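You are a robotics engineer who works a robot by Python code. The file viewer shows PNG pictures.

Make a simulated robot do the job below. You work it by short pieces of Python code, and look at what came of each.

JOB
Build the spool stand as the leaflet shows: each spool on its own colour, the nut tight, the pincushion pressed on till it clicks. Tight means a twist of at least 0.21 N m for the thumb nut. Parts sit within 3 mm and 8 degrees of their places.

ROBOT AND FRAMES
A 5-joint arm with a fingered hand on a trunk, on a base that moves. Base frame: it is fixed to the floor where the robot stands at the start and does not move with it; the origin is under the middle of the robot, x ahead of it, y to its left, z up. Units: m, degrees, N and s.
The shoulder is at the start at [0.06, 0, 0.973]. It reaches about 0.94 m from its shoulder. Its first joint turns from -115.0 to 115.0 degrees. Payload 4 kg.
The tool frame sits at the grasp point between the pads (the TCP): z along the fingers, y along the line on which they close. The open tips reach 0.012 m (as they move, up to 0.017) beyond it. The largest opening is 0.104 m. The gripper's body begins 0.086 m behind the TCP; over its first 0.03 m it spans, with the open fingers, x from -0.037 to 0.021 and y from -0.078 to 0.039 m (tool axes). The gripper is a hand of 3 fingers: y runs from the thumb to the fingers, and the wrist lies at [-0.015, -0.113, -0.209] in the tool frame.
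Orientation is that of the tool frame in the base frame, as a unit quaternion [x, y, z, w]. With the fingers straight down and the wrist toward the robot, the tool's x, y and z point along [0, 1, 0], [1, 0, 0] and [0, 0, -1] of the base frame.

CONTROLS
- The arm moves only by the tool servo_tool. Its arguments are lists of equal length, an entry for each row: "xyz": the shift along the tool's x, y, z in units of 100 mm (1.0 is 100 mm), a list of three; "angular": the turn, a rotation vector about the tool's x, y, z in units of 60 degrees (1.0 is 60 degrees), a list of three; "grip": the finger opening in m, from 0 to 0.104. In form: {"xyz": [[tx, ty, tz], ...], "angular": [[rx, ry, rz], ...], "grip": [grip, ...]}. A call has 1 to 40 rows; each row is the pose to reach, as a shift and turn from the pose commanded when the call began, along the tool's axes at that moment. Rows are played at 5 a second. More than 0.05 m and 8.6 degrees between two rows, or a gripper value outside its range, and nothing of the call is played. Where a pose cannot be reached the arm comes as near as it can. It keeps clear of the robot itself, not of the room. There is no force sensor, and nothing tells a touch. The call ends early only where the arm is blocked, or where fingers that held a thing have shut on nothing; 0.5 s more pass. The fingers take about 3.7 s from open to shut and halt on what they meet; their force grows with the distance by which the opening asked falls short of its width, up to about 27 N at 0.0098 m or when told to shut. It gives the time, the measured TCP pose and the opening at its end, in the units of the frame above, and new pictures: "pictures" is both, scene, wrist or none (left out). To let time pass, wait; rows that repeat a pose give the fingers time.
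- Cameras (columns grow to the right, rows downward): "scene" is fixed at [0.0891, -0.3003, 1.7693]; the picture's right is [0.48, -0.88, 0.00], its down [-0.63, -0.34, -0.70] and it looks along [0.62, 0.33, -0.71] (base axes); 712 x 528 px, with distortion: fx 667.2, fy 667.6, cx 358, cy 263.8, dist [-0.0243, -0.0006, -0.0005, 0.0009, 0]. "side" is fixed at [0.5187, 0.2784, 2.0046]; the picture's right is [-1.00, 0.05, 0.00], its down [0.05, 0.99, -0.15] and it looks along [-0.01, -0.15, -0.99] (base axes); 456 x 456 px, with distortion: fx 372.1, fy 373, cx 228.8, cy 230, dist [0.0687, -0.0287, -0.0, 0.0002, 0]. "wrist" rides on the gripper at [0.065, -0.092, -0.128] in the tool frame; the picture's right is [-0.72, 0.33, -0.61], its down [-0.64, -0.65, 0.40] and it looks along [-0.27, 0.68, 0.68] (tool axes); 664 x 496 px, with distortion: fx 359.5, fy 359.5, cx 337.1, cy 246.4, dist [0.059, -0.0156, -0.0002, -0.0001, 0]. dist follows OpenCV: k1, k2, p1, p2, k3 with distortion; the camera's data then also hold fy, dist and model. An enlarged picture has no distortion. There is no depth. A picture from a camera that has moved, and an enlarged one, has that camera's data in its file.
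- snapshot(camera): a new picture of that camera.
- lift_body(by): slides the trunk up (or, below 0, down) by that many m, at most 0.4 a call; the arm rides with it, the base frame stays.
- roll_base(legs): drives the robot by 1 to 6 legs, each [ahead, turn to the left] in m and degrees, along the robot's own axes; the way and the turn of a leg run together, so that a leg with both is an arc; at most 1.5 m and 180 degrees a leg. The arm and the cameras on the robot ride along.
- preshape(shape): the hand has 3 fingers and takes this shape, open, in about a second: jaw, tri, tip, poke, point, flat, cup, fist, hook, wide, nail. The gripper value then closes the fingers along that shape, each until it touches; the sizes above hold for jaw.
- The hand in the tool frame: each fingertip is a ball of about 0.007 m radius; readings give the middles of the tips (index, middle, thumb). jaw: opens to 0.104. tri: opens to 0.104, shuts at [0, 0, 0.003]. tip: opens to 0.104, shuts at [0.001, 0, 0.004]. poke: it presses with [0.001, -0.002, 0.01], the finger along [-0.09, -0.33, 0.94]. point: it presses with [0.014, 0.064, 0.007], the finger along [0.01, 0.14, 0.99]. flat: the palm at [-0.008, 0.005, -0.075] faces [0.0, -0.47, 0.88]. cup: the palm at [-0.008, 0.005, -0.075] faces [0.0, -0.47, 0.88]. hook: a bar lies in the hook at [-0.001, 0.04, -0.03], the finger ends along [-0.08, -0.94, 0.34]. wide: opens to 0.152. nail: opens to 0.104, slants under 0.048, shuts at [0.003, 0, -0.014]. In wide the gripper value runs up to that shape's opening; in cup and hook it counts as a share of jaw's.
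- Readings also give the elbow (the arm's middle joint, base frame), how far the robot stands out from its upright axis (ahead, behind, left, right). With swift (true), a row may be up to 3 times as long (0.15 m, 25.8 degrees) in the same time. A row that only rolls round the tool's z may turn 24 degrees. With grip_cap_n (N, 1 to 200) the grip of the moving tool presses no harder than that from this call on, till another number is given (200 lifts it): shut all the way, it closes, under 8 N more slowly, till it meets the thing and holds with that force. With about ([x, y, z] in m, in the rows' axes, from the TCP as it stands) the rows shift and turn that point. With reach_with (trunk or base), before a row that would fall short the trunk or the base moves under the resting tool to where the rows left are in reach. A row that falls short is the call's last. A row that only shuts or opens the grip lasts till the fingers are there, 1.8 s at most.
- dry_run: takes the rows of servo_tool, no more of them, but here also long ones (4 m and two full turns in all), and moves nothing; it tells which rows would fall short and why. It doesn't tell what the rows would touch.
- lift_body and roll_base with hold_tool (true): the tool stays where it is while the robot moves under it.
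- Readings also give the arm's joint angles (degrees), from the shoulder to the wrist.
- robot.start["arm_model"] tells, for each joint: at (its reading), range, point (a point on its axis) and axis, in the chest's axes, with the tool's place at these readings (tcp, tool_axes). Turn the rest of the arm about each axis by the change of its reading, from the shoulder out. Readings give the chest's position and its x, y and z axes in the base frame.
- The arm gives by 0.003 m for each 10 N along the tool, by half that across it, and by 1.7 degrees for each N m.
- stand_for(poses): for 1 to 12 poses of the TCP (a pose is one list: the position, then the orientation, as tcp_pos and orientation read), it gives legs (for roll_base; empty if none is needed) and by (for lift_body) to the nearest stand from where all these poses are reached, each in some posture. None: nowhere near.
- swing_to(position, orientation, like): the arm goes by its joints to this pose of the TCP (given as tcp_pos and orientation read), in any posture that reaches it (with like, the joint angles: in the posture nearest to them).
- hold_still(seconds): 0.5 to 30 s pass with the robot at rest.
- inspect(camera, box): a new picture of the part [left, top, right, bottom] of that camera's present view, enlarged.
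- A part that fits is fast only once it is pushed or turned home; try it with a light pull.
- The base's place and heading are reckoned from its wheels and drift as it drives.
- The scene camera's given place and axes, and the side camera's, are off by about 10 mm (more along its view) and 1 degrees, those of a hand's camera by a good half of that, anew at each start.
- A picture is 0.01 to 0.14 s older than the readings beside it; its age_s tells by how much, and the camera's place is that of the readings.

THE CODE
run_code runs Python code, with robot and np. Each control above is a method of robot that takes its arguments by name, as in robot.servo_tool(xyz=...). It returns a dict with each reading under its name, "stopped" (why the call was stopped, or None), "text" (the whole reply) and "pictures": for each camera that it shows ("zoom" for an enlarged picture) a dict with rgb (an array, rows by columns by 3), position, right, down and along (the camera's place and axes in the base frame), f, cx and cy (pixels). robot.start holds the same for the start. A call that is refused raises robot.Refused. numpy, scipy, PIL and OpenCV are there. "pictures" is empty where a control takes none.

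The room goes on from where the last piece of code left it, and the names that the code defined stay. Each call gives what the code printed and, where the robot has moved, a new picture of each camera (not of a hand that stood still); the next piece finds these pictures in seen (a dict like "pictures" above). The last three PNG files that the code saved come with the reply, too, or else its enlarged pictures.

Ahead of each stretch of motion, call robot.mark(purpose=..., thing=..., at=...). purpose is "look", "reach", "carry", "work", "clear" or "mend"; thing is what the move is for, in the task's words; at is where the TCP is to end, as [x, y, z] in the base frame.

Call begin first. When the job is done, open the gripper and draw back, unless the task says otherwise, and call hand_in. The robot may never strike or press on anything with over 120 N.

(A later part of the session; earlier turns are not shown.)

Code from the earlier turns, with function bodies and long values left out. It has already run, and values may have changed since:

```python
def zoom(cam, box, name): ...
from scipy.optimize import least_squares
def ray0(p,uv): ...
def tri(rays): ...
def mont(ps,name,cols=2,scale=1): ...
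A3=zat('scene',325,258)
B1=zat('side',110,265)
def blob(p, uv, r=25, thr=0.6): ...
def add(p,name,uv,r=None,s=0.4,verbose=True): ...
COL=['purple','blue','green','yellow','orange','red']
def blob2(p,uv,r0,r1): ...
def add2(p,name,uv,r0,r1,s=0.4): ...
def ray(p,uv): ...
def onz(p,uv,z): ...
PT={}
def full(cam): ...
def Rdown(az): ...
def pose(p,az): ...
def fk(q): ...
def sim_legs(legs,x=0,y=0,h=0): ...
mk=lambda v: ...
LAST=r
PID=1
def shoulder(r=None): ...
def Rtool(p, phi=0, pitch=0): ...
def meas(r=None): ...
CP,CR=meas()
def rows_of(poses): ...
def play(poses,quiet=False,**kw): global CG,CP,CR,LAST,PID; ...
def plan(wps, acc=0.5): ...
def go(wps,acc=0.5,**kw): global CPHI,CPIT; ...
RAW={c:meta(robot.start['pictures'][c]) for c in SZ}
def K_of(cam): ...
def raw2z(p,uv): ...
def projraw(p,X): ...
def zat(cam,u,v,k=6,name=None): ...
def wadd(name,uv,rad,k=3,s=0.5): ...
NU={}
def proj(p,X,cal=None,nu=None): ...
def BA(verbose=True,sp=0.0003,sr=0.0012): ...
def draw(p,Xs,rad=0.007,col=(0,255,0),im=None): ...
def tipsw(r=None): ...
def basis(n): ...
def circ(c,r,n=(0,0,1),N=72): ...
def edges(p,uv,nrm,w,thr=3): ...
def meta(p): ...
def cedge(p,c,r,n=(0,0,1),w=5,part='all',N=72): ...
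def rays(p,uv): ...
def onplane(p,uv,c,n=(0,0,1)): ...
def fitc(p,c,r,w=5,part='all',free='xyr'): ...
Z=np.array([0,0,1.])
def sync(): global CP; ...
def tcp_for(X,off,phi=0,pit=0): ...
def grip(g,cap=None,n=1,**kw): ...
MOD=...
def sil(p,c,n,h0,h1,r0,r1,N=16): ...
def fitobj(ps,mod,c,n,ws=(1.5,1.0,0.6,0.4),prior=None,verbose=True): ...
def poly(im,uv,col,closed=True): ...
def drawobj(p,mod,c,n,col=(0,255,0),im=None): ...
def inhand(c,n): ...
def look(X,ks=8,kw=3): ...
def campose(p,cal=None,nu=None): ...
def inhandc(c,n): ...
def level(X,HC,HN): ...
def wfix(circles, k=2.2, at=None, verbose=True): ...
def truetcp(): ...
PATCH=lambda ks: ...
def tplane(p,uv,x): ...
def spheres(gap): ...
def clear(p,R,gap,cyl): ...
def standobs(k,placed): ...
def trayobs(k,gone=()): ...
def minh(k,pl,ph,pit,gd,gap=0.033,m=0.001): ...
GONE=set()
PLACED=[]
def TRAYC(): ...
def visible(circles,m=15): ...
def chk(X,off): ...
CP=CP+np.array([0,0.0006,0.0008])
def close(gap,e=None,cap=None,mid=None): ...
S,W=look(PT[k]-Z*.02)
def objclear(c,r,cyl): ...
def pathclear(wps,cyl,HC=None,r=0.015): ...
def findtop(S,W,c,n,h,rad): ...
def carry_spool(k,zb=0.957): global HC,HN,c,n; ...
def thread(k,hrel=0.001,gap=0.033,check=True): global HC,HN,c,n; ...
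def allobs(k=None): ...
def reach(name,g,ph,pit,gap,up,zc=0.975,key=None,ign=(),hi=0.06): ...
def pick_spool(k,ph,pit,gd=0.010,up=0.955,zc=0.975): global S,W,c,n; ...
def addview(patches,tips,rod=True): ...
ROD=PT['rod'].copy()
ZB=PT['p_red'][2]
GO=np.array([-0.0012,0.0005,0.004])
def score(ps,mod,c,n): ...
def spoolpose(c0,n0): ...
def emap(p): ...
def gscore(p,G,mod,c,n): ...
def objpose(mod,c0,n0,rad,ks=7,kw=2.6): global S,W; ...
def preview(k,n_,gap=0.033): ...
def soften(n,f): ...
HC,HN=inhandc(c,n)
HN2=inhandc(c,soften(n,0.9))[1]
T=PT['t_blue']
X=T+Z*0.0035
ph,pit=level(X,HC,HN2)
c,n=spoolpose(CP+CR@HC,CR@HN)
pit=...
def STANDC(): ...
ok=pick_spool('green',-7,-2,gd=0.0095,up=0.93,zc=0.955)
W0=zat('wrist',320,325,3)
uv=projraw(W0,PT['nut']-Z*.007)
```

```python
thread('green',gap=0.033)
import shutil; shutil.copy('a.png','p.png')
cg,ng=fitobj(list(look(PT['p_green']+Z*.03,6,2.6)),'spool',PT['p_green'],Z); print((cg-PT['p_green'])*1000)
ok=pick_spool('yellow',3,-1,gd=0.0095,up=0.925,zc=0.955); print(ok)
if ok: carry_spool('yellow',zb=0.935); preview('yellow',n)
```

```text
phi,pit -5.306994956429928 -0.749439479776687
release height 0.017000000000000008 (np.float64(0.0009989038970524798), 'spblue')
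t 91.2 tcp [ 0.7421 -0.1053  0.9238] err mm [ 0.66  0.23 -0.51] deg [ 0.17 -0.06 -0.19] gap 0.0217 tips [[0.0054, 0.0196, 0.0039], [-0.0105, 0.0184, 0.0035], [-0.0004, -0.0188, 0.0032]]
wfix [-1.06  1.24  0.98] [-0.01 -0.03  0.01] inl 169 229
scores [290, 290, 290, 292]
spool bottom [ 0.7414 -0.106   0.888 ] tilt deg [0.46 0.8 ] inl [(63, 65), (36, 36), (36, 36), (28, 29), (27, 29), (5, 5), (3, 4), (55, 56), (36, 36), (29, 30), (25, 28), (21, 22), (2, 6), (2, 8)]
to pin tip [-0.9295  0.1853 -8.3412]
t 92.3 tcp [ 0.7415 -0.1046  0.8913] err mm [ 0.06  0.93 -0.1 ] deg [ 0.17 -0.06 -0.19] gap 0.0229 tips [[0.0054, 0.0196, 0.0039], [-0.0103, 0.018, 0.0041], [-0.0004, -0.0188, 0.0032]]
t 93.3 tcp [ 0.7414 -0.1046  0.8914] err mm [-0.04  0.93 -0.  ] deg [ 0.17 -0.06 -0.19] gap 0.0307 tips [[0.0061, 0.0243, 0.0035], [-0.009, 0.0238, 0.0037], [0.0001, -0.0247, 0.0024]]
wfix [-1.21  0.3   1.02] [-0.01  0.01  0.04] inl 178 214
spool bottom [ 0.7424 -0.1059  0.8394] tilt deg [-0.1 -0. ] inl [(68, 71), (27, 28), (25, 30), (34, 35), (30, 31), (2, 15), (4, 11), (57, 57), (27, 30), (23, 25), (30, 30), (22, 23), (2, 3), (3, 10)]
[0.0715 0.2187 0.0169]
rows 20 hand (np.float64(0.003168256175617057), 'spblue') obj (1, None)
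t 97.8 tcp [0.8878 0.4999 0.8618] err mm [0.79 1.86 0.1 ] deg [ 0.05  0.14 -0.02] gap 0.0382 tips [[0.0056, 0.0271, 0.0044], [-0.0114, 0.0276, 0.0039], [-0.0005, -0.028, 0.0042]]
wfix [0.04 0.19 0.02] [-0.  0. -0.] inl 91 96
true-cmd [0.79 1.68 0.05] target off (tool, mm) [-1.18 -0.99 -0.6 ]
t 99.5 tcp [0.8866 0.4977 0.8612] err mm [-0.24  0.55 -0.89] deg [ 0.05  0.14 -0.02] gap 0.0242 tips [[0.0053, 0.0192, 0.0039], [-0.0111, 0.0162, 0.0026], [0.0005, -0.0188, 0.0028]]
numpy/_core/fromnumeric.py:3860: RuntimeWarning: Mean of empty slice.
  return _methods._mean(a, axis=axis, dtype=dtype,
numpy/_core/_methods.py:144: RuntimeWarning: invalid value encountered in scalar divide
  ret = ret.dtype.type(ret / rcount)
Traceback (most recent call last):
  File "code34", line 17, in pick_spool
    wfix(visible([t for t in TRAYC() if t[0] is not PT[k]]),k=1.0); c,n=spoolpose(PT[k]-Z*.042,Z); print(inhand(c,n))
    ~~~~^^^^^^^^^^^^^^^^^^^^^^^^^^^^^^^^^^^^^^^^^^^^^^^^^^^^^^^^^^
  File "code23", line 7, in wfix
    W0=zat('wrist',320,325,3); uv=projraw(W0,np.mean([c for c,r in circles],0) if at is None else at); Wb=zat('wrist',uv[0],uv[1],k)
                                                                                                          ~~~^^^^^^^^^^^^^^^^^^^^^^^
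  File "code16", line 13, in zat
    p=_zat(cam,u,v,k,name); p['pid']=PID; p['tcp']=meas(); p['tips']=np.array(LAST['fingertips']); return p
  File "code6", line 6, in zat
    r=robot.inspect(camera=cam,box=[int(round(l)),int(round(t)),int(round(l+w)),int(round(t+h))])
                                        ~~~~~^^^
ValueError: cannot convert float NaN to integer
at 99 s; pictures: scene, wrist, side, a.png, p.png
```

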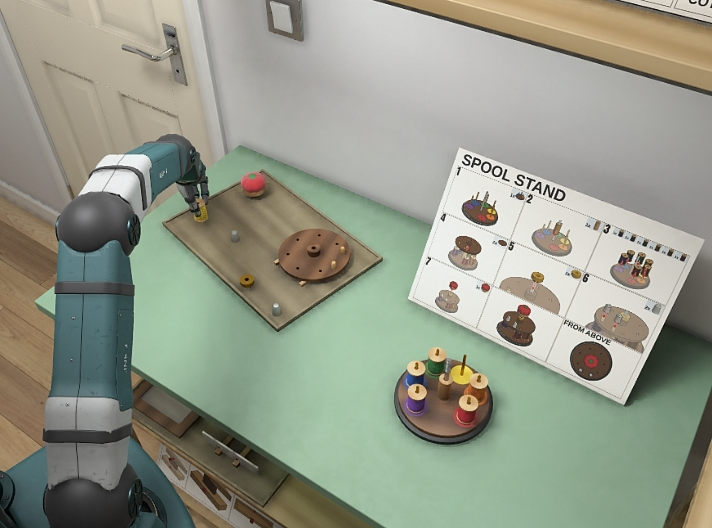

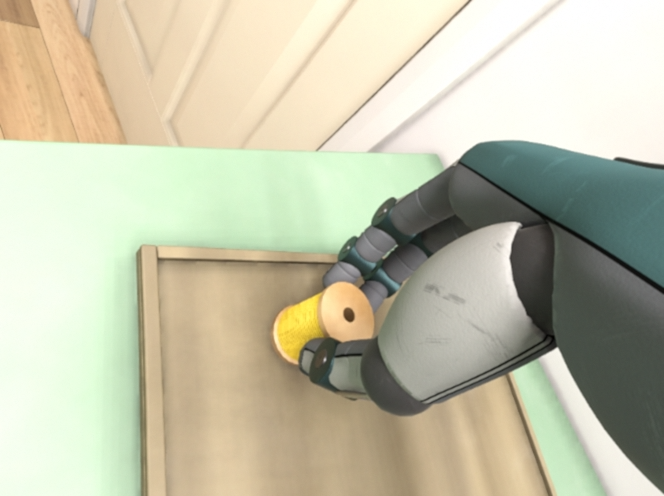

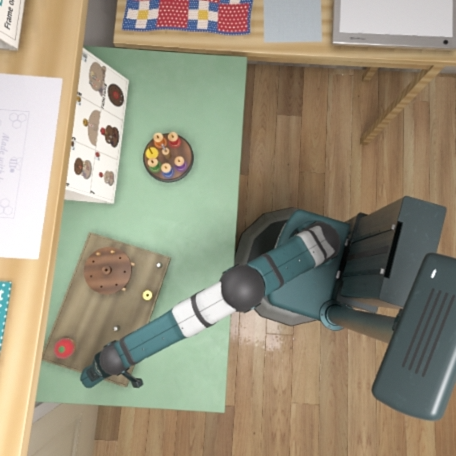

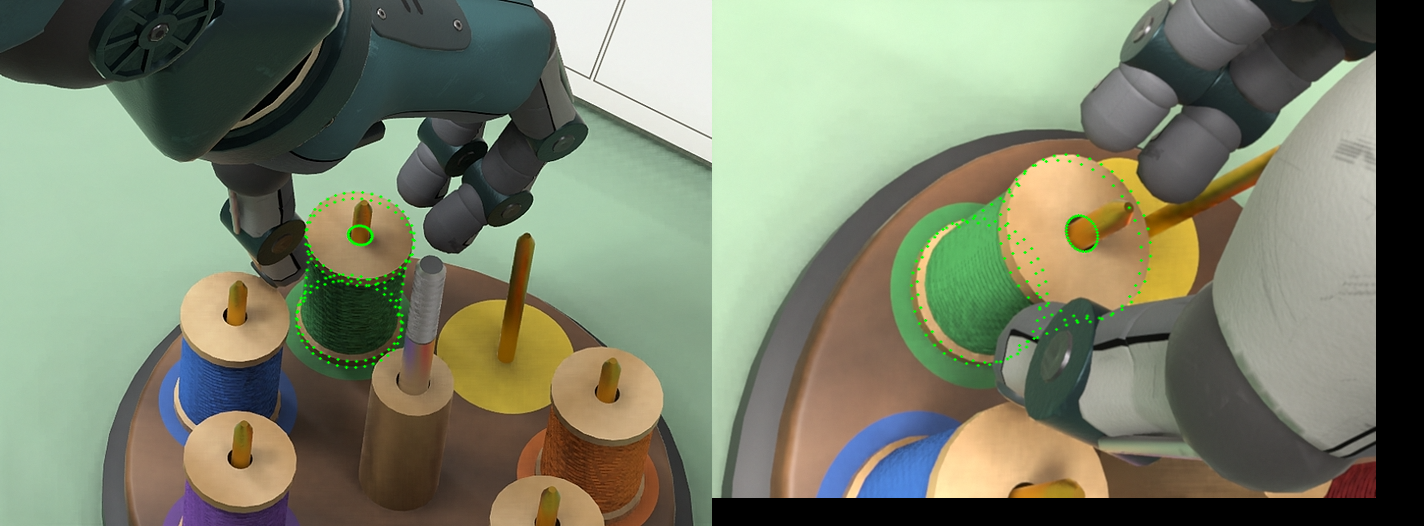

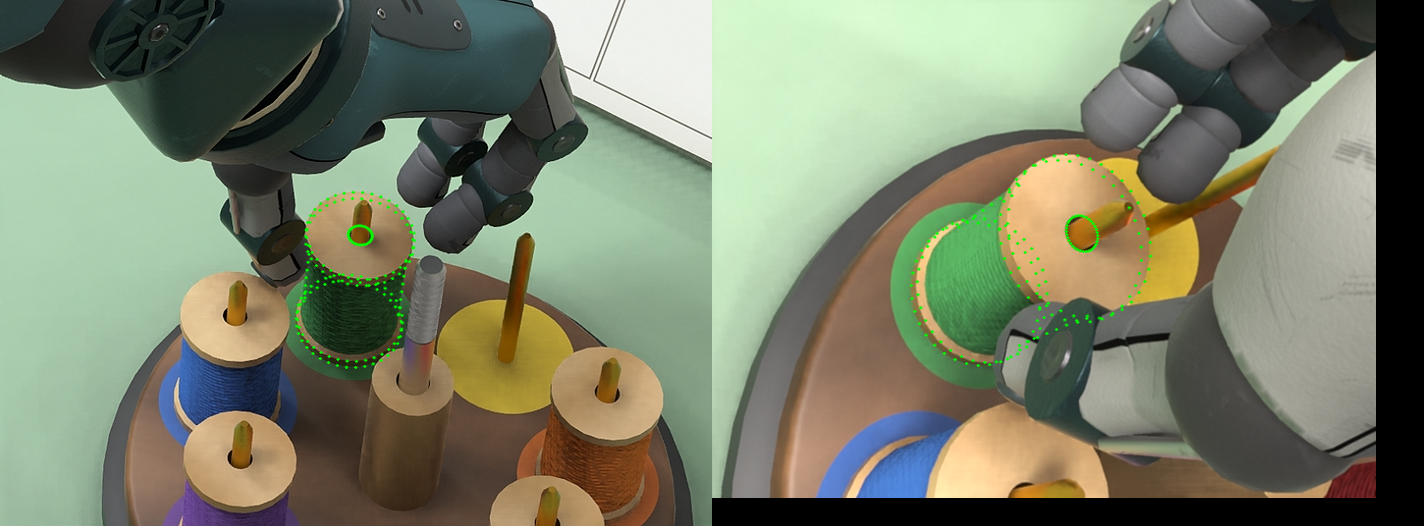

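```python
NU[PID]=np.zeros(6)
c,n=spoolpose(PT['yellow']-Z*.042,Z); print(inhand(c,n))
assert np.degrees(np.hypot(n[0],n[1]))<4
carry_spool('yellow',zb=0.935); preview('yellow',n)
```

```text
scores [187, 188, 149, 187]
spool bottom [0.8875 0.4959 0.8272] tilt deg [0.4  0.06] inl [(14, 29), (5, 14), (7, 17), (6, 16), (6, 15), (0, 16), (5, 9), (52, 53), (36, 36), (28, 30), (30, 30), (15, 16), (0, 0), (0, 1)]
(array([-0.0008,  0.0005,  0.034 ]), array([-0.0387, -0.0117, -0.9992]))
rows 20 hand (np.float64(0.018883633515790046), 'rod') obj (np.float64(0.0254), 'sporange')
t 103.9 tcp [ 0.7538 -0.1497  0.9383] err mm [ 0.88 -0.62  1.14] deg [0.22 0.   0.09] gap 0.0228 tips [[0.0053, 0.0192, 0.0039], [-0.0111, 0.0167, 0.0037], [0.0011, -0.0198, 0.0024]]
wfix [-0.24 -0.94 -0.13] [-0.01  0.01  0.03] inl 184 217
scores [233, 232, 236, 232]
spool bottom [ 0.7524 -0.1486  0.9022] tilt deg [ 0.38 -1.21] inl [(53, 62), (36, 36), (35, 36), (27, 28), (20, 21), (1, 15), (1, 3), (47, 55), (35, 36), (30, 30), (26, 29), (15, 19), (1, 1), (0, 0)]
to pin tip [0.3212 1.5938 5.8977] true-cmd [ 1.7006 -0.1605  1.4169] (array([ 0.0015, -0.001 ,  0.0361]), array([-0.0528, -0.0045, -0.9986]))
4.0 -0.0 [(1, np.float64(4.2), 'rod'), (4, np.float64(4.2), 'rod'), (8, np.float64(4.2), 'rod'), (12, np.float64(4.3), 'rod'), (16, np.float64(4.9), 'rod'), (20, np.float64(5.3), 'rod'), (30, np.float64(7.0), 'rod')]
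at 104 s; pictures: scene, wrist, side, a.png
```

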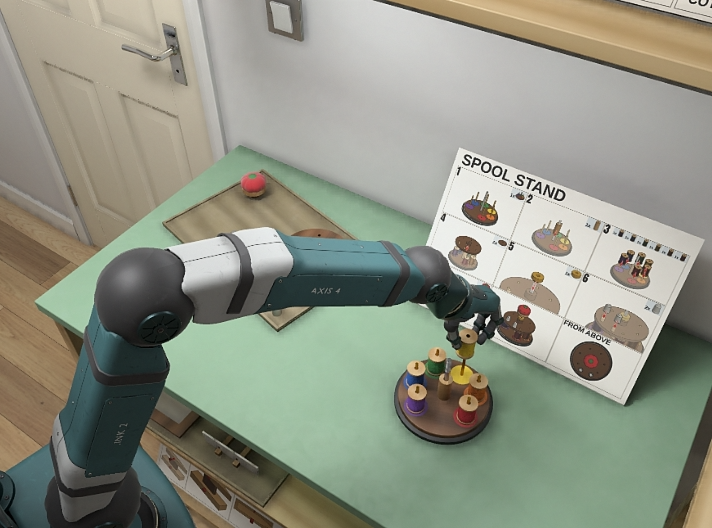

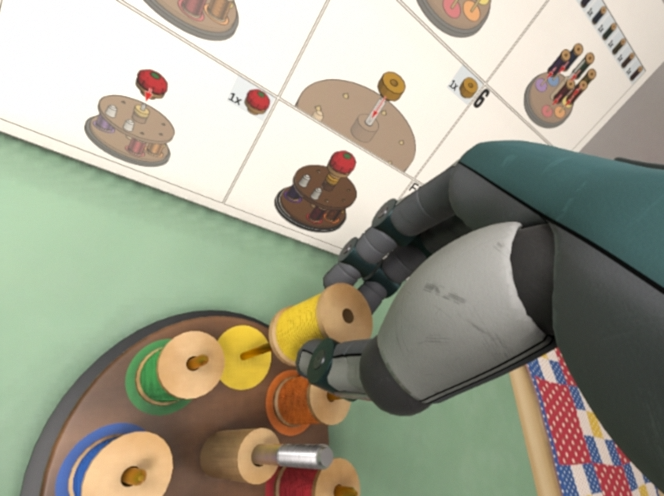

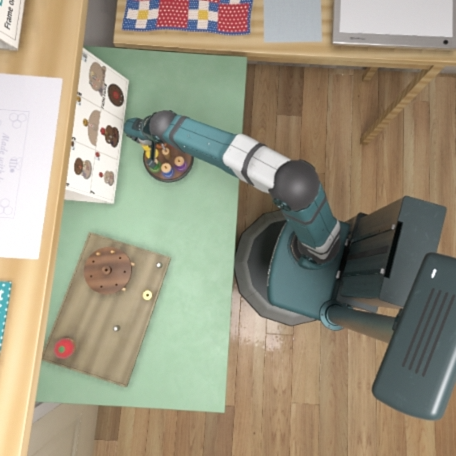

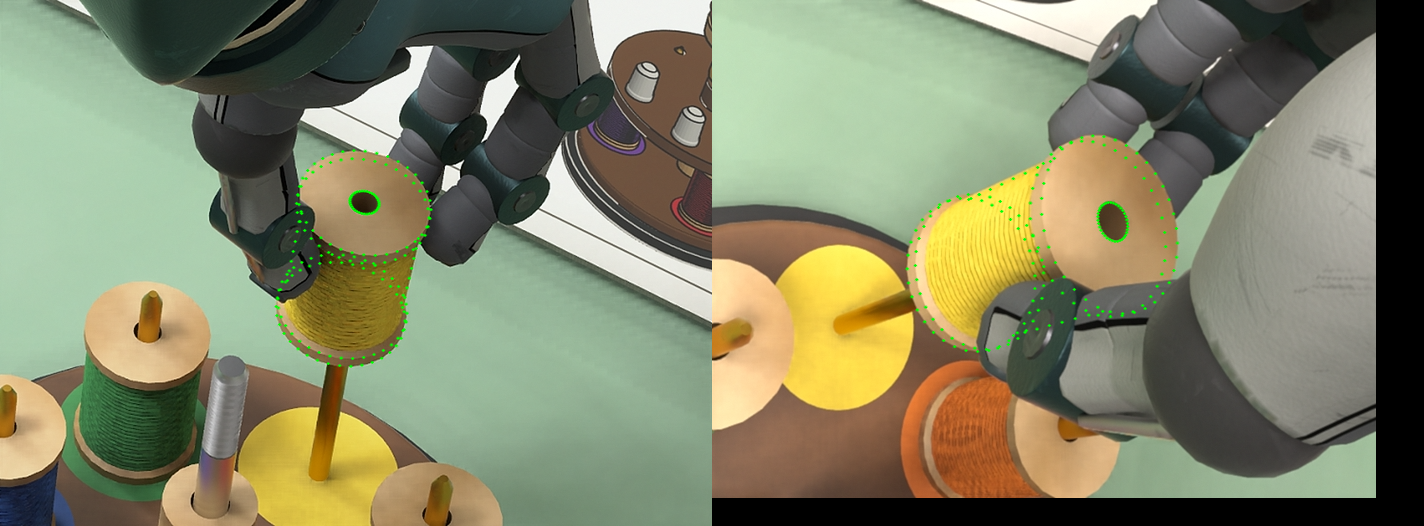

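```python
thread('yellow',hrel=0.003,gap=0.033)
azi=lambda v:np.degrees(np.arctan2(v[1],v[0]))
DC=PT['hub'].copy()
print('holes',[round(azi(PT['h%d'%i]-DC),1) for i in range(6)],'pegs',[(round(azi(PT['peg%d'%i]-DC),1),np.linalg.norm((PT['peg%d'%i]-DC)[:2]).round(4)) for i in range(2)])
print('pins',[round(azi(PT['t_'+j]-ROD),1) for j in COL])
print('arm az',azi(Rtool(DC)[:,1]),azi(Rtool(ROD)[:,1]),DC,PT['h0'][2],ROD,ZB)
```

```text
phi,pit 4.0163847382382345 -0.03913031021183816
release height 0.003 (np.float64(0.0042452842672269075), 'rod')
t 104.9 tcp [ 0.7536 -0.1488  0.9247] err mm [1.24 1.14 0.43] deg [0.06 0.06 0.04] gap 0.0231 tips [[0.0053, 0.0192, 0.0039], [-0.0111, 0.0167, 0.0037], [0.0011, -0.0198, 0.0024]]
wfix [ 1.18 -0.02 -0.4 ] [-0.03  0.03  0.02] inl 175 204
scores [231, 229, 229, 230]
spool bottom [ 0.7522 -0.1499  0.8901] tilt deg [-0.93 -0.64] inl [(62, 63), (36, 36), (34, 35), (26, 30), (22, 27), (0, 2), (2, 3), (43, 56), (32, 36), (27, 30), (28, 31), (18, 21), (1, 2), (0, 15)]
to pin tip [ 0.06    0.3864 -6.1774]
t 106.4 tcp [ 0.7529 -0.149   0.8787] err mm [0.54 0.94 1.33] deg [-0.04  0.    0.05] gap 0.0231 tips [[0.0053, 0.0192, 0.0039], [-0.0111, 0.0167, 0.0037], [0.0011, -0.0198, 0.0024]]
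t 107.5 tcp [ 0.7531 -0.149   0.8784] err mm [0.74 0.94 1.03] deg [-0.04  0.    0.05] gap 0.0324 tips [[0.0058, 0.0239, 0.0042], [-0.0115, 0.0239, 0.0039], [0.001, -0.025, 0.0027]]
wfix [-0.61 -0.24  0.77] [ 0.   -0.    0.01] inl 121 157
holes [np.float64(-33.5), np.float64(18.0), np.float64(69.4), np.float64(120.8), np.float64(172.2), np.float64(-136.4)] pegs [(np.float64(-62.4), np.float64(0.0571)), (np.float64(-107.8), np.float64(0.0574))]
pins [np.float64(141.0), np.float64(89.6), np.float64(38.2), np.float64(-13.1), np.float64(-64.5), np.float64(-116.0)]
arm az 2.57071567664404 -37.634257146564934 [0.8917 0.2184 0.8558] 0.841828534165865 [ 0.7013 -0.1384  0.9375] 0.8393974777598443
at 108 s; pictures: scene, wrist, side, a.png
```

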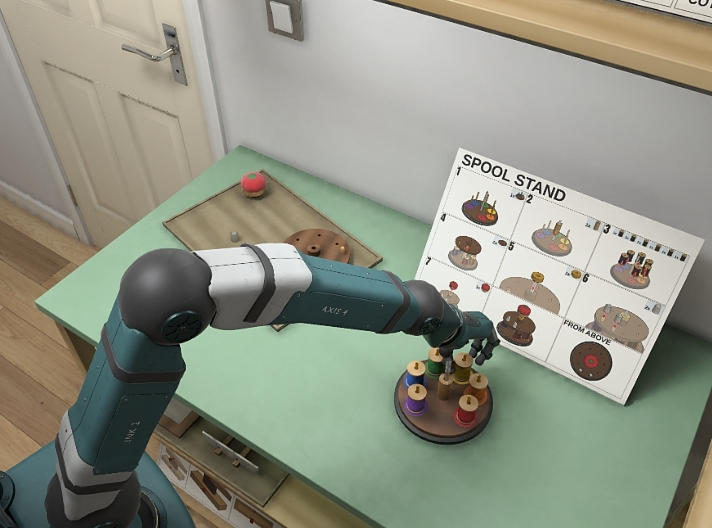

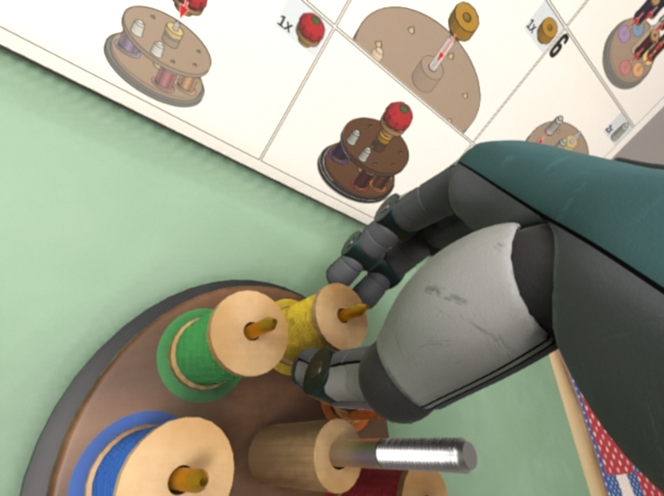

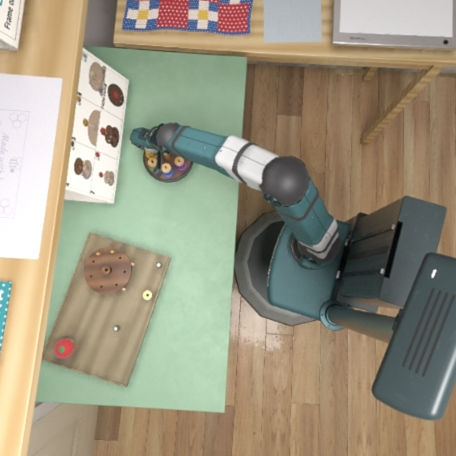

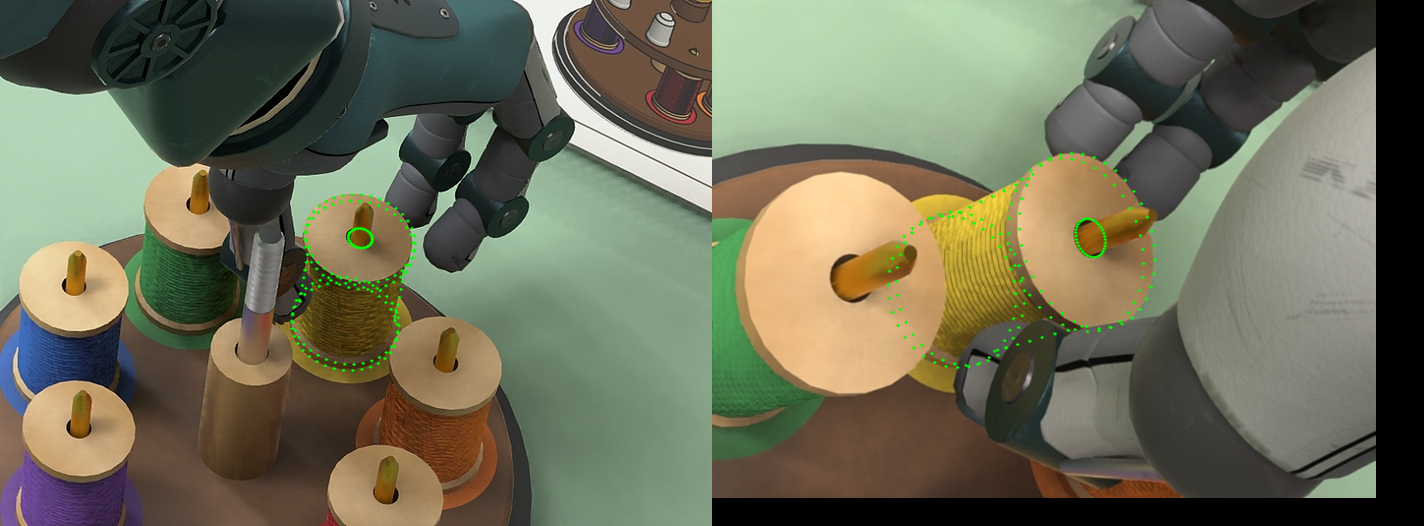

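```python
def fitc2(ps,c,r,w=5,part='all'):
    v=np.array([*c,r],float)
    for ww in (w,max(2,w/2),2):
        E=[(p,cedge(p,v[:3],v[3],w=ww,part=part,N=144)) for p in ps]
        s=least_squares(lambda u:np.concatenate([(np.linalg.norm(onplane(p,e,u[:3])-u[:3],axis=1)-u[3])*1000 for p,e in E]),v,x_scale=.001,loss='cauchy',f_scale=0.15); v=s.x
    return v,int((abs(s.fun)<0.2).sum()),len(s.fun)
print('disc',fitc2([A3,B1],[DC[0],DC[1],PT['h0'][2]],.072,3))
MOD['disc']=dict(c=[(.022,.013,'all'),(.022,.0045,'all'),(.008,.072,'all'),(0,.072,'near'),(.008,.013,'near')],s=[],h=.022)
X=DC-Z*0.0048; g=tcp_for(X,GO)-np.array([0.0008,0.0005,0.0004])
reach('top disc',g,0,0,0.040,0.95,0.975,key='disc',ign=['spyellow'],hi=0.05)
wfix(visible([(PT['h%d'%i],.0033) for i in range(6)]+[(DC,.013),(DC,.0045),(DC-Z*.014,.072)]),k=1.0)
tp=truetcp(); e=meas()[1].T@(X-tp)-GO; print('true-cmd',(tp-CP)*1000,'off',e*1000)
S,W=look(DC,7,2.6); mont([drawobj(S,'disc',DC-Z*.022,Z),drawobj(W,'disc',DC-Z*.022,Z)],'a.png')
```

```text
disc (array([0.8917, 0.2184, 0.8418, 0.0719]), 278, 280)
rows 16 hand (np.float64(0.0042452842672269075), 'rod') obj (1, None)
t 111.3 tcp [0.8908 0.22   0.8544] err mm [ 0.45  0.94 -0.22] deg [-0.    0.16  0.05] gap 0.0378 tips [[0.0061, 0.0275, 0.0041], [-0.0114, 0.0268, 0.0042], [-0.0002, -0.0267, 0.0033]]
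wfix [-0.5   0.87 -0.27] [-0.02  0.    0.01] inl 211 277
true-cmd [-0.4504  0.7774 -0.6958] off [-0.3411  1.2382 -1.1   ]
at 111 s; pictures: scene, wrist, side, a.png
```

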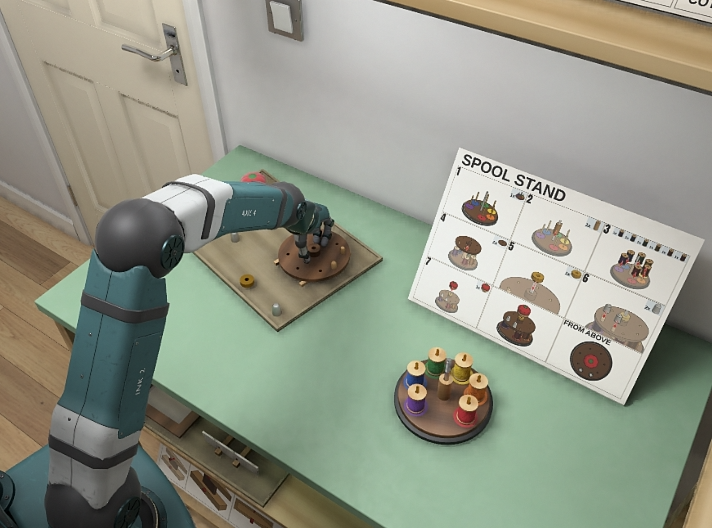

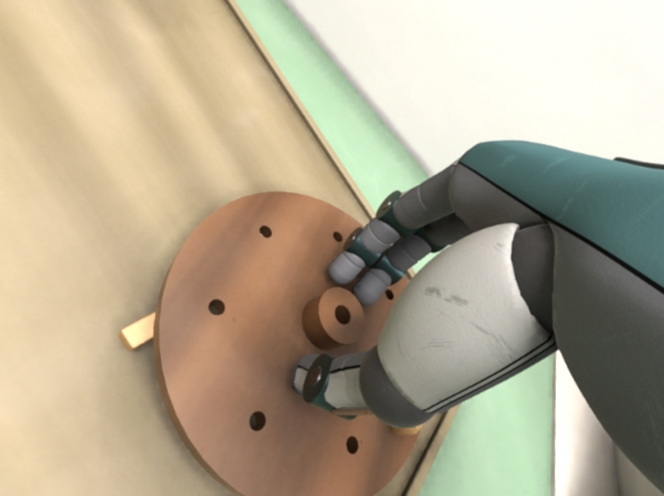

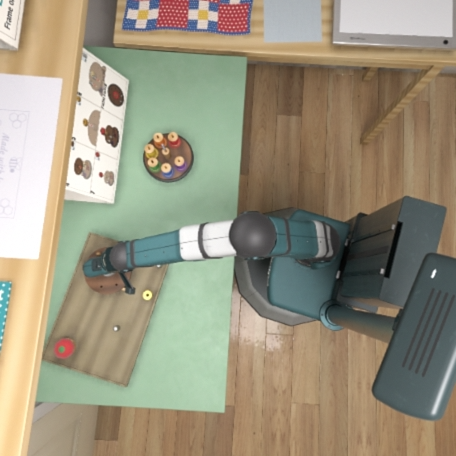

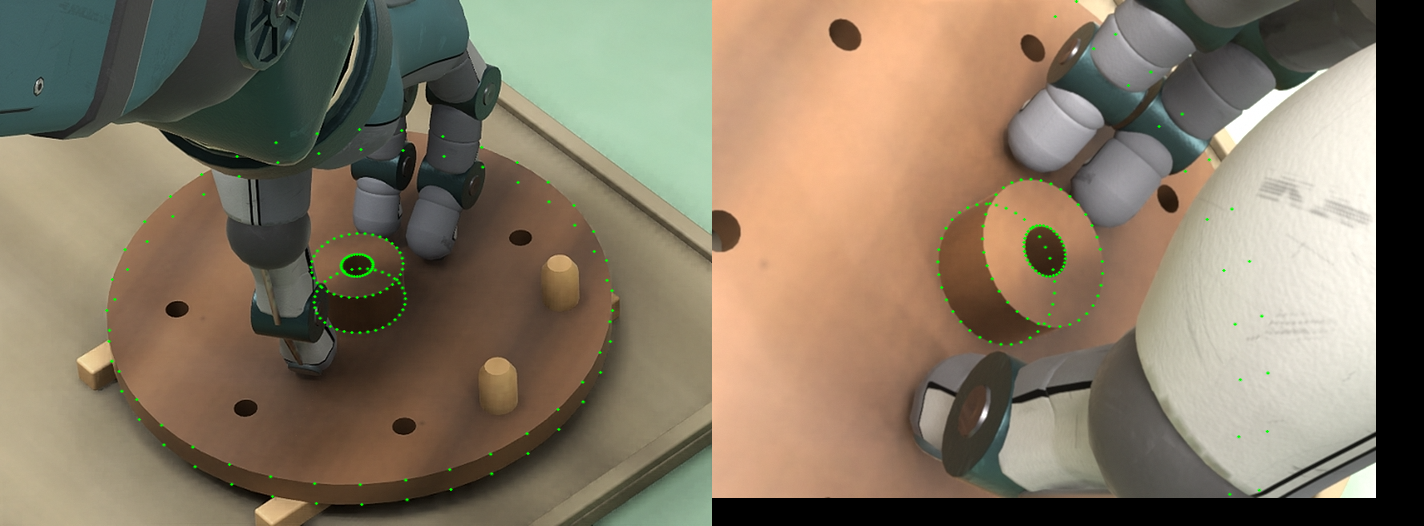

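```python
close(0.019,e*[0.5,0.6,0.2],cap=16)
def sidez(X,k=6):
    a=projraw({**RAW['side'],'cam':'side'},X); return zat('side',a[0],a[1],k)
NU[PID]=np.zeros(6)
S,W=look(DC,6,1.5); B=sidez(DC); c,n=fitobj([S,B],'disc',DC-Z*.022,Z,ws=(2,1.2,.7,.4)); print(inhand(c,n),(c-DC)*1000)
assert np.degrees(np.hypot(n[0],n[1]))<2 and LAST['finger_gap']>0.0185
HC,HN=inhandc(c,n); X=ROD+Z*0.008; h=tcp_for(X,HC); dz=h[2]-X[2]
robot.mark(purpose='carry',thing='top disc',at=list(map(float,h-Z*0.049)))
wps=[dict(p=CP+Z*0.07,b=0.035,v=0.12),dict(p=[0.765,0.09,0.962+dz],b=0.08,v=0.2),dict(p=h+Z*0.018,b=0.02,v=0.2),dict(p=h,v=0.06)]
GONE.add('disc'); assert pathclear(wps,allobs('disc'),HC,0.072)>0.005
go(wps,acc=0.4)
Wb=wfix(STANDC(),k=1.5)
S,W=look(ROD+Z*.02,5,1.5); B=sidez(ROD+Z*.02); c,n=fitobj([S,B,W],'disc',CP+CR@HC,CR@HN,ws=(3,2,1.2,.7,.4)); print(inhand(c,n),(c-ROD)*1000)
mont([drawobj(S,'disc',c,n),drawobj(W,'disc',c,n),drawobj(B,'disc',c,n)],'a.png')
```

```text
t 113.1 tcp [0.8912 0.2188 0.8542] err mm [ 0.1  -0.12 -0.64] deg [0.16 0.   0.21] gap 0.021 tips [[0.006, 0.018, 0.0039], [-0.0109, 0.0175, 0.0037], [-0.0002, -0.0171, 0.0029]]
disc bottom [0.8926 0.2179 0.8337] tilt deg [0.07 0.05] inl [(45, 50), (33, 36), (60, 63), (30, 31), (19, 23), (3, 19), (0, 3), (38, 49), (8, 12), (3, 7)]
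(array([-0.001 ,  0.0014,  0.0205]), array([ 0.0008, -0.0015, -1.    ])) [  0.9267  -0.5013 -22.1148]
rows 15 hand (np.float64(0.02218409751120541), 'rod') obj (np.float64(0.008), 'rod')
t 116.8 tcp [ 0.7012 -0.1374  0.9668] err mm [ 0.38 -0.76  0.18] deg [ 0.26 -0.    0.02] gap 0.0214 tips [[0.006, 0.018, 0.0039], [-0.0109, 0.0175, 0.0037], [-0.0002, -0.0171, 0.0029]]
wfix [-0.17 -0.17  1.83] [ 0.01 -0.    0.  ] inl 100 117
disc bottom [ 0.6997 -0.1385  0.9449] tilt deg [ 1.25 -0.16] inl [(49, 56), (36, 36), (50, 51), (31, 31), (25, 30), (16, 38), (1, 6), (16, 40), (12, 23), (17, 25), (43, 46), (36, 36), (33, 42), (14, 15), (19, 24)]
(array([-0.0018, -0.0005,  0.0219]), array([ 0.011 ,  0.0145, -0.9998])) [-1.6397 -0.0503  7.4035]
at 117 s; pictures: scene, wrist, side, a.png
```

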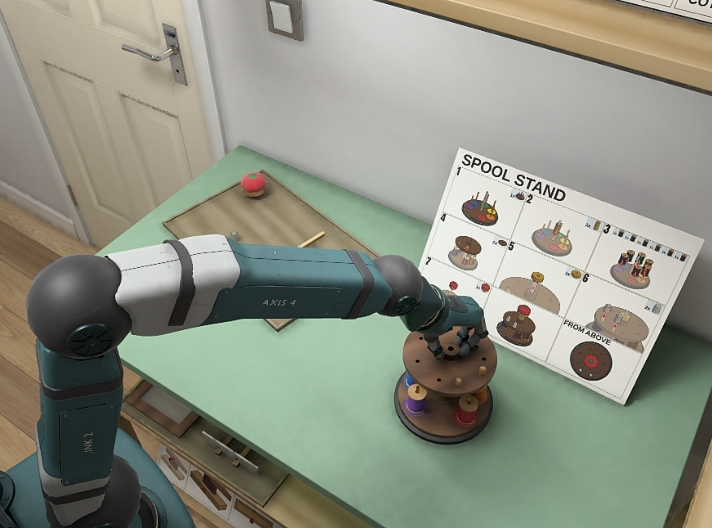

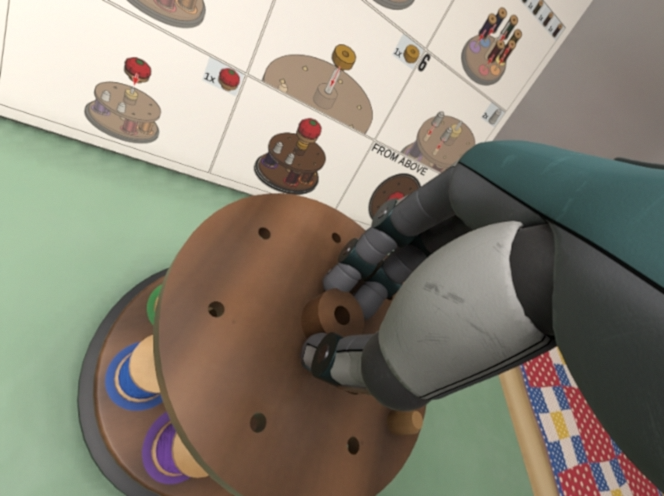

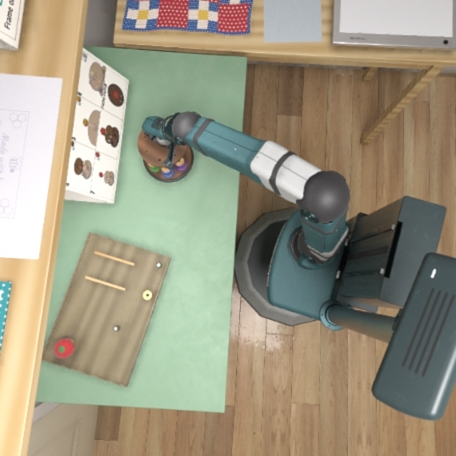

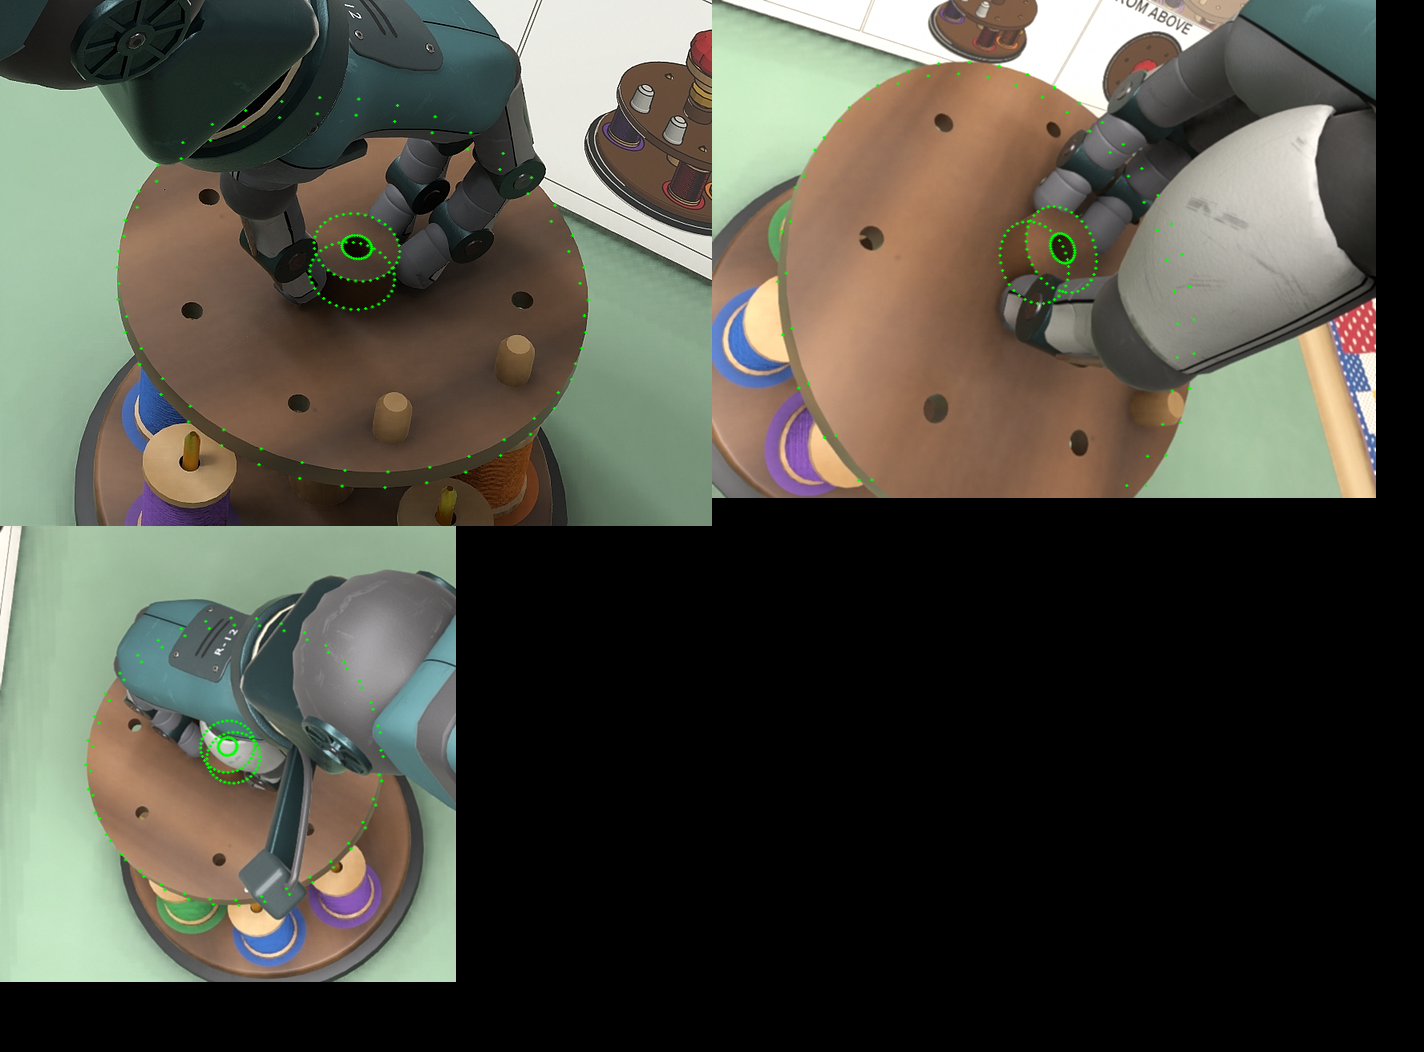

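```python
def discpose(c0,n0,fix=True):
    global S,W,B
    if fix: wfix(STANDC(),k=1.5)
    S,W=look(c0+Z*.015,5,1.5); B=sidez(c0); c,n=fitobj([S,B,W] if fix else [S,B],'disc',c0,n0,ws=(3,2,1.2,.7,.4))
    mont([drawobj(S,'disc',c,n),drawobj(W,'disc',c,n),drawobj(B,'disc',c,n)],'a.png'); return c,n
HC,HN=inhandc(c,n); ph,pit=level(ROD,HC,HN); f=lambda z:tcp_for([ROD[0],ROD[1],z],HC,ph,pit); ZP=PT['t_red'][2]
robot.mark(purpose='carry',thing='top disc',at=list(map(float,f(ZP+0.001))))
go([dict(p=f(ROD[2]+0.002),phi=ph,pit=pit,v=0.02),dict(p=f(ROD[2]-0.005),v=0.02)])
c,n=discpose(CP+CR@HC,CR@HN); print((c-ROD)*1000)
if c[2]-ROD[2]<-0.0035 and np.degrees(np.hypot(n[0],n[1]))<2:
    go([dict(p=f(ZP+0.007),v=0.06),dict(p=f(ZP+0.001),v=0.025)])
    c,n=discpose(CP+CR@HC,CR@HN,False); print((c-ROD)*1000,c[2]-ZP)
```

```text
t 118.1 tcp [ 0.7025 -0.1377  0.9547] err mm [ 0.48 -1.16  0.46] deg [ 0.07 -0.11 -0.16] gap 0.02 tips [[0.006, 0.018, 0.0039], [-0.0109, 0.0175, 0.0037], [-0.0002, -0.0171, 0.0029]]
wfix [-1.19  0.47  0.22] [-0.   -0.02 -0.01] inl 95 108
disc bottom [ 0.7012 -0.139   0.9325] tilt deg [-0.18  1.22] inl [(47, 52), (36, 36), (47, 49), (30, 33), (27, 28), (17, 31), (1, 11), (20, 44), (13, 26), (17, 24), (38, 44), (36, 36), (32, 38), (14, 14), (20, 24)]
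[-0.0826 -0.5653 -4.9779]
t 119.6 tcp [ 0.7025 -0.1374  0.9194] err mm [ 0.48 -0.86  0.35] deg [ 0.12  0.05 -0.16] gap 0.0198 tips [[0.0057, 0.017, 0.0045], [-0.0109, 0.0175, 0.0037], [-0.0002, -0.0171, 0.0029]]
disc bottom [ 0.7016 -0.1387  0.8977] tilt deg [ 0.29 -0.24] inl [(41, 46), (16, 23), (46, 50), (27, 30), (27, 30), (21, 31), (3, 14), (32, 47), (19, 24), (19, 26)]
[  0.2927  -0.3274 -39.7716] 0.0014127434162412023
at 120 s; pictures: scene, wrist, side, a.png
```

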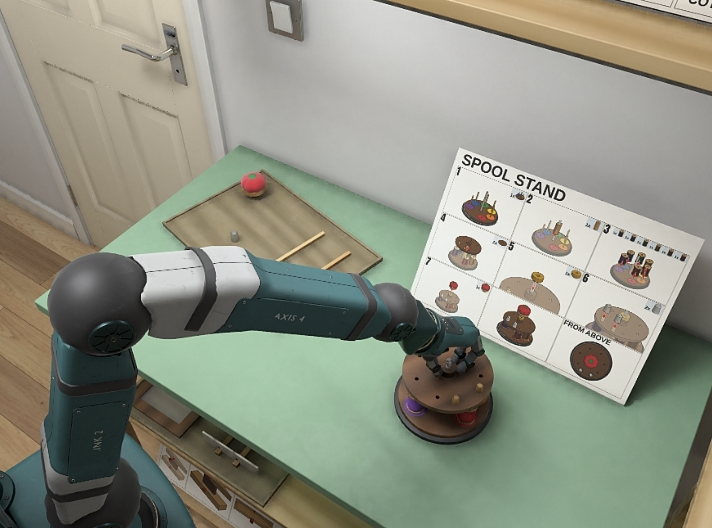

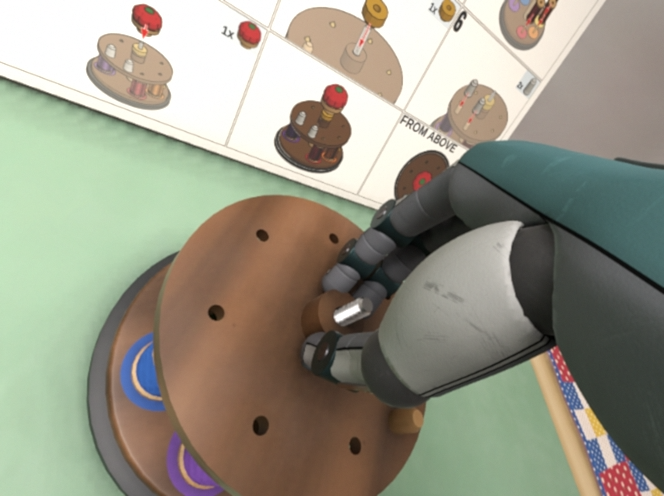

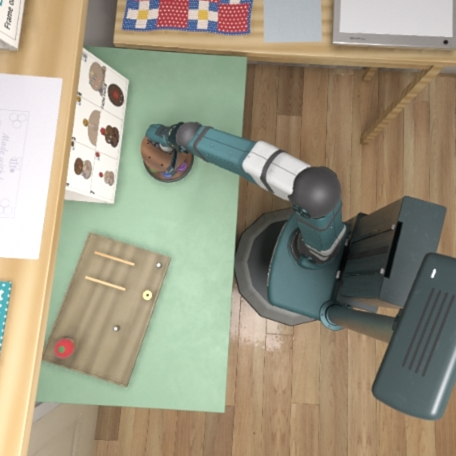

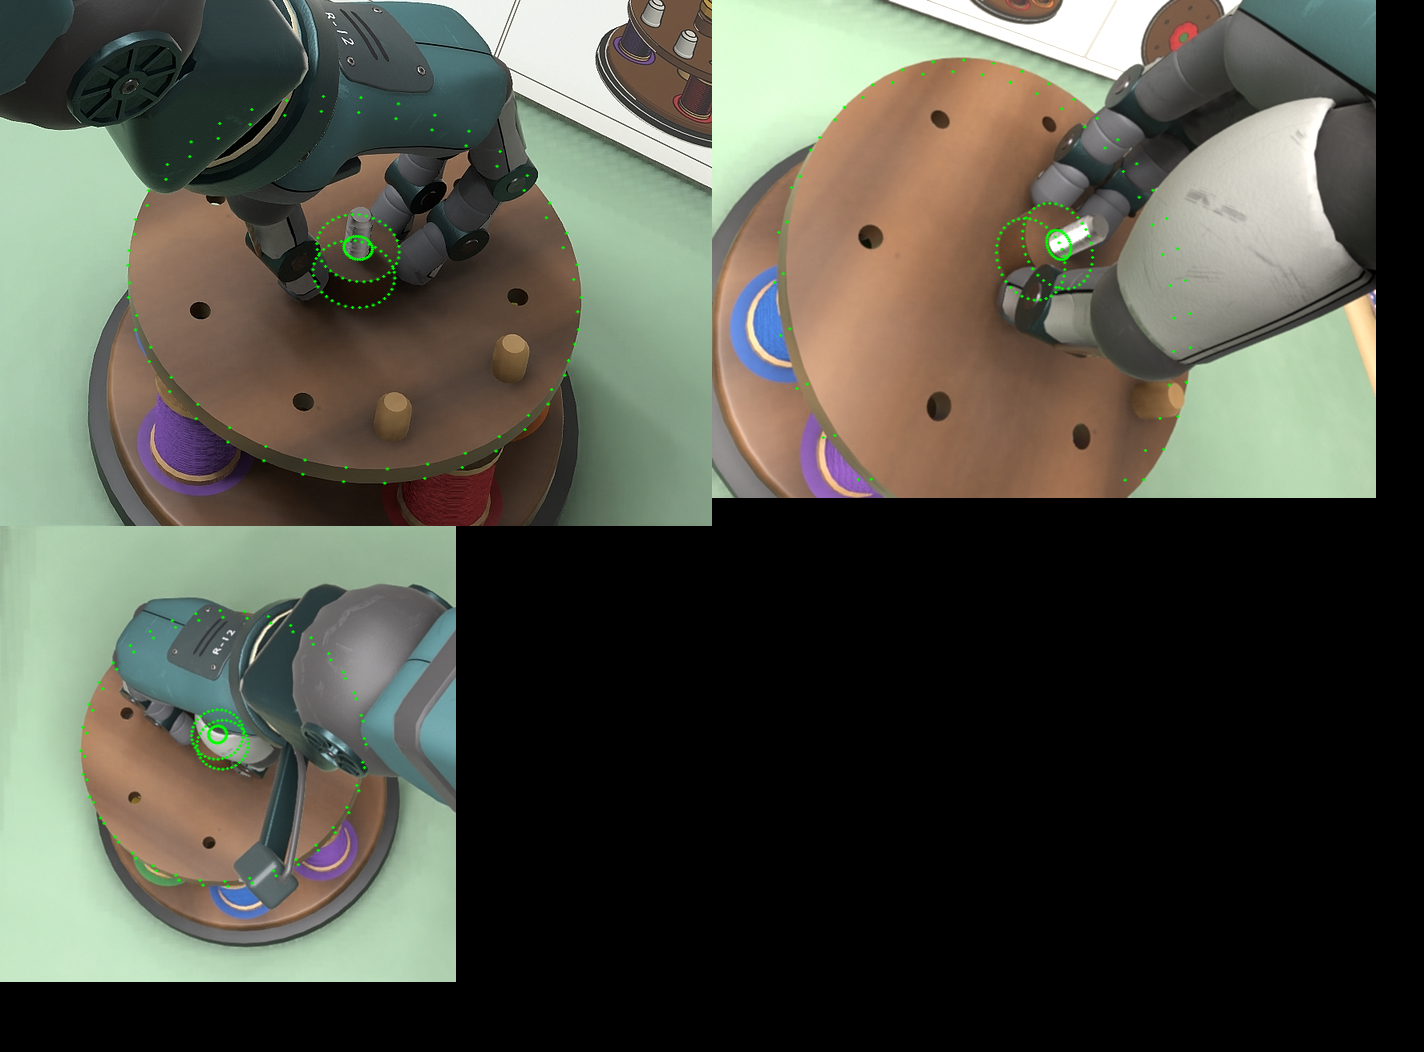

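```python
robot.mark(purpose='clear',thing='top disc',at=list(map(float,CP)))
grip(0.036)
c,n=discpose(c,n,True); print((c-ROD)*1000,c[2]-ZP,'true-cmd',(truetcp()-CP)*1000)
def pegs(c,guess):
    out=[]
    for a in guess:
        X=c+[0.0572*np.cos(np.radians(a)),0.0572*np.sin(np.radians(a)),0.022]
        u=projraw({**RAW['scene'],'cam':'scene'},X); p=zat('scene',u[0],u[1],8)
        v,ne,md=fitc(p,X,.0035,8,free='xy'); out.append(v[:3]); print('peg',v[:3],round(azi(v[:3]-ROD),2),np.linalg.norm((v[:3]-ROD)[:2]).round(4),ne,md)
    return out
PG=pegs(c,[azi(onz(S,(515,346),c[2]+.022)-ROD),azi(onz(S,(396,404),c[2]+.022)-ROD)])
```

```text
t 120.7 tcp [ 0.7025 -0.1375  0.9194] err mm [ 0.48 -0.96  0.35] deg [-0.04 -0.16 -0.16] gap 0.0326 tips [[0.0059, 0.0247, 0.0041], [-0.011, 0.0245, 0.0042], [0.001, -0.0277, 0.0036]]
wfix [-0.9   0.58  0.62] [-0.01 -0.02  0.  ] inl 72 96
disc bottom [ 0.7014 -0.1388  0.8964] tilt deg [0.28 0.05] inl [(55, 59), (15, 25), (48, 50), (28, 30), (32, 33), (12, 36), (5, 11), (25, 46), (14, 22), (19, 28), (59, 65), (11, 21), (29, 36), (8, 14), (24, 27)]
[  0.0948  -0.4205 -41.0397] 0.00014465761512039155 true-cmd [ 0.3745 -0.7268 -0.8592]
peg [ 0.6903 -0.1951  0.9184] -101.02 0.0578 68 0.004
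peg [ 0.6537 -0.1706  0.9184] -145.91 0.0574 72 0.005
at 121 s; pictures: scene, wrist, side, a.png
```

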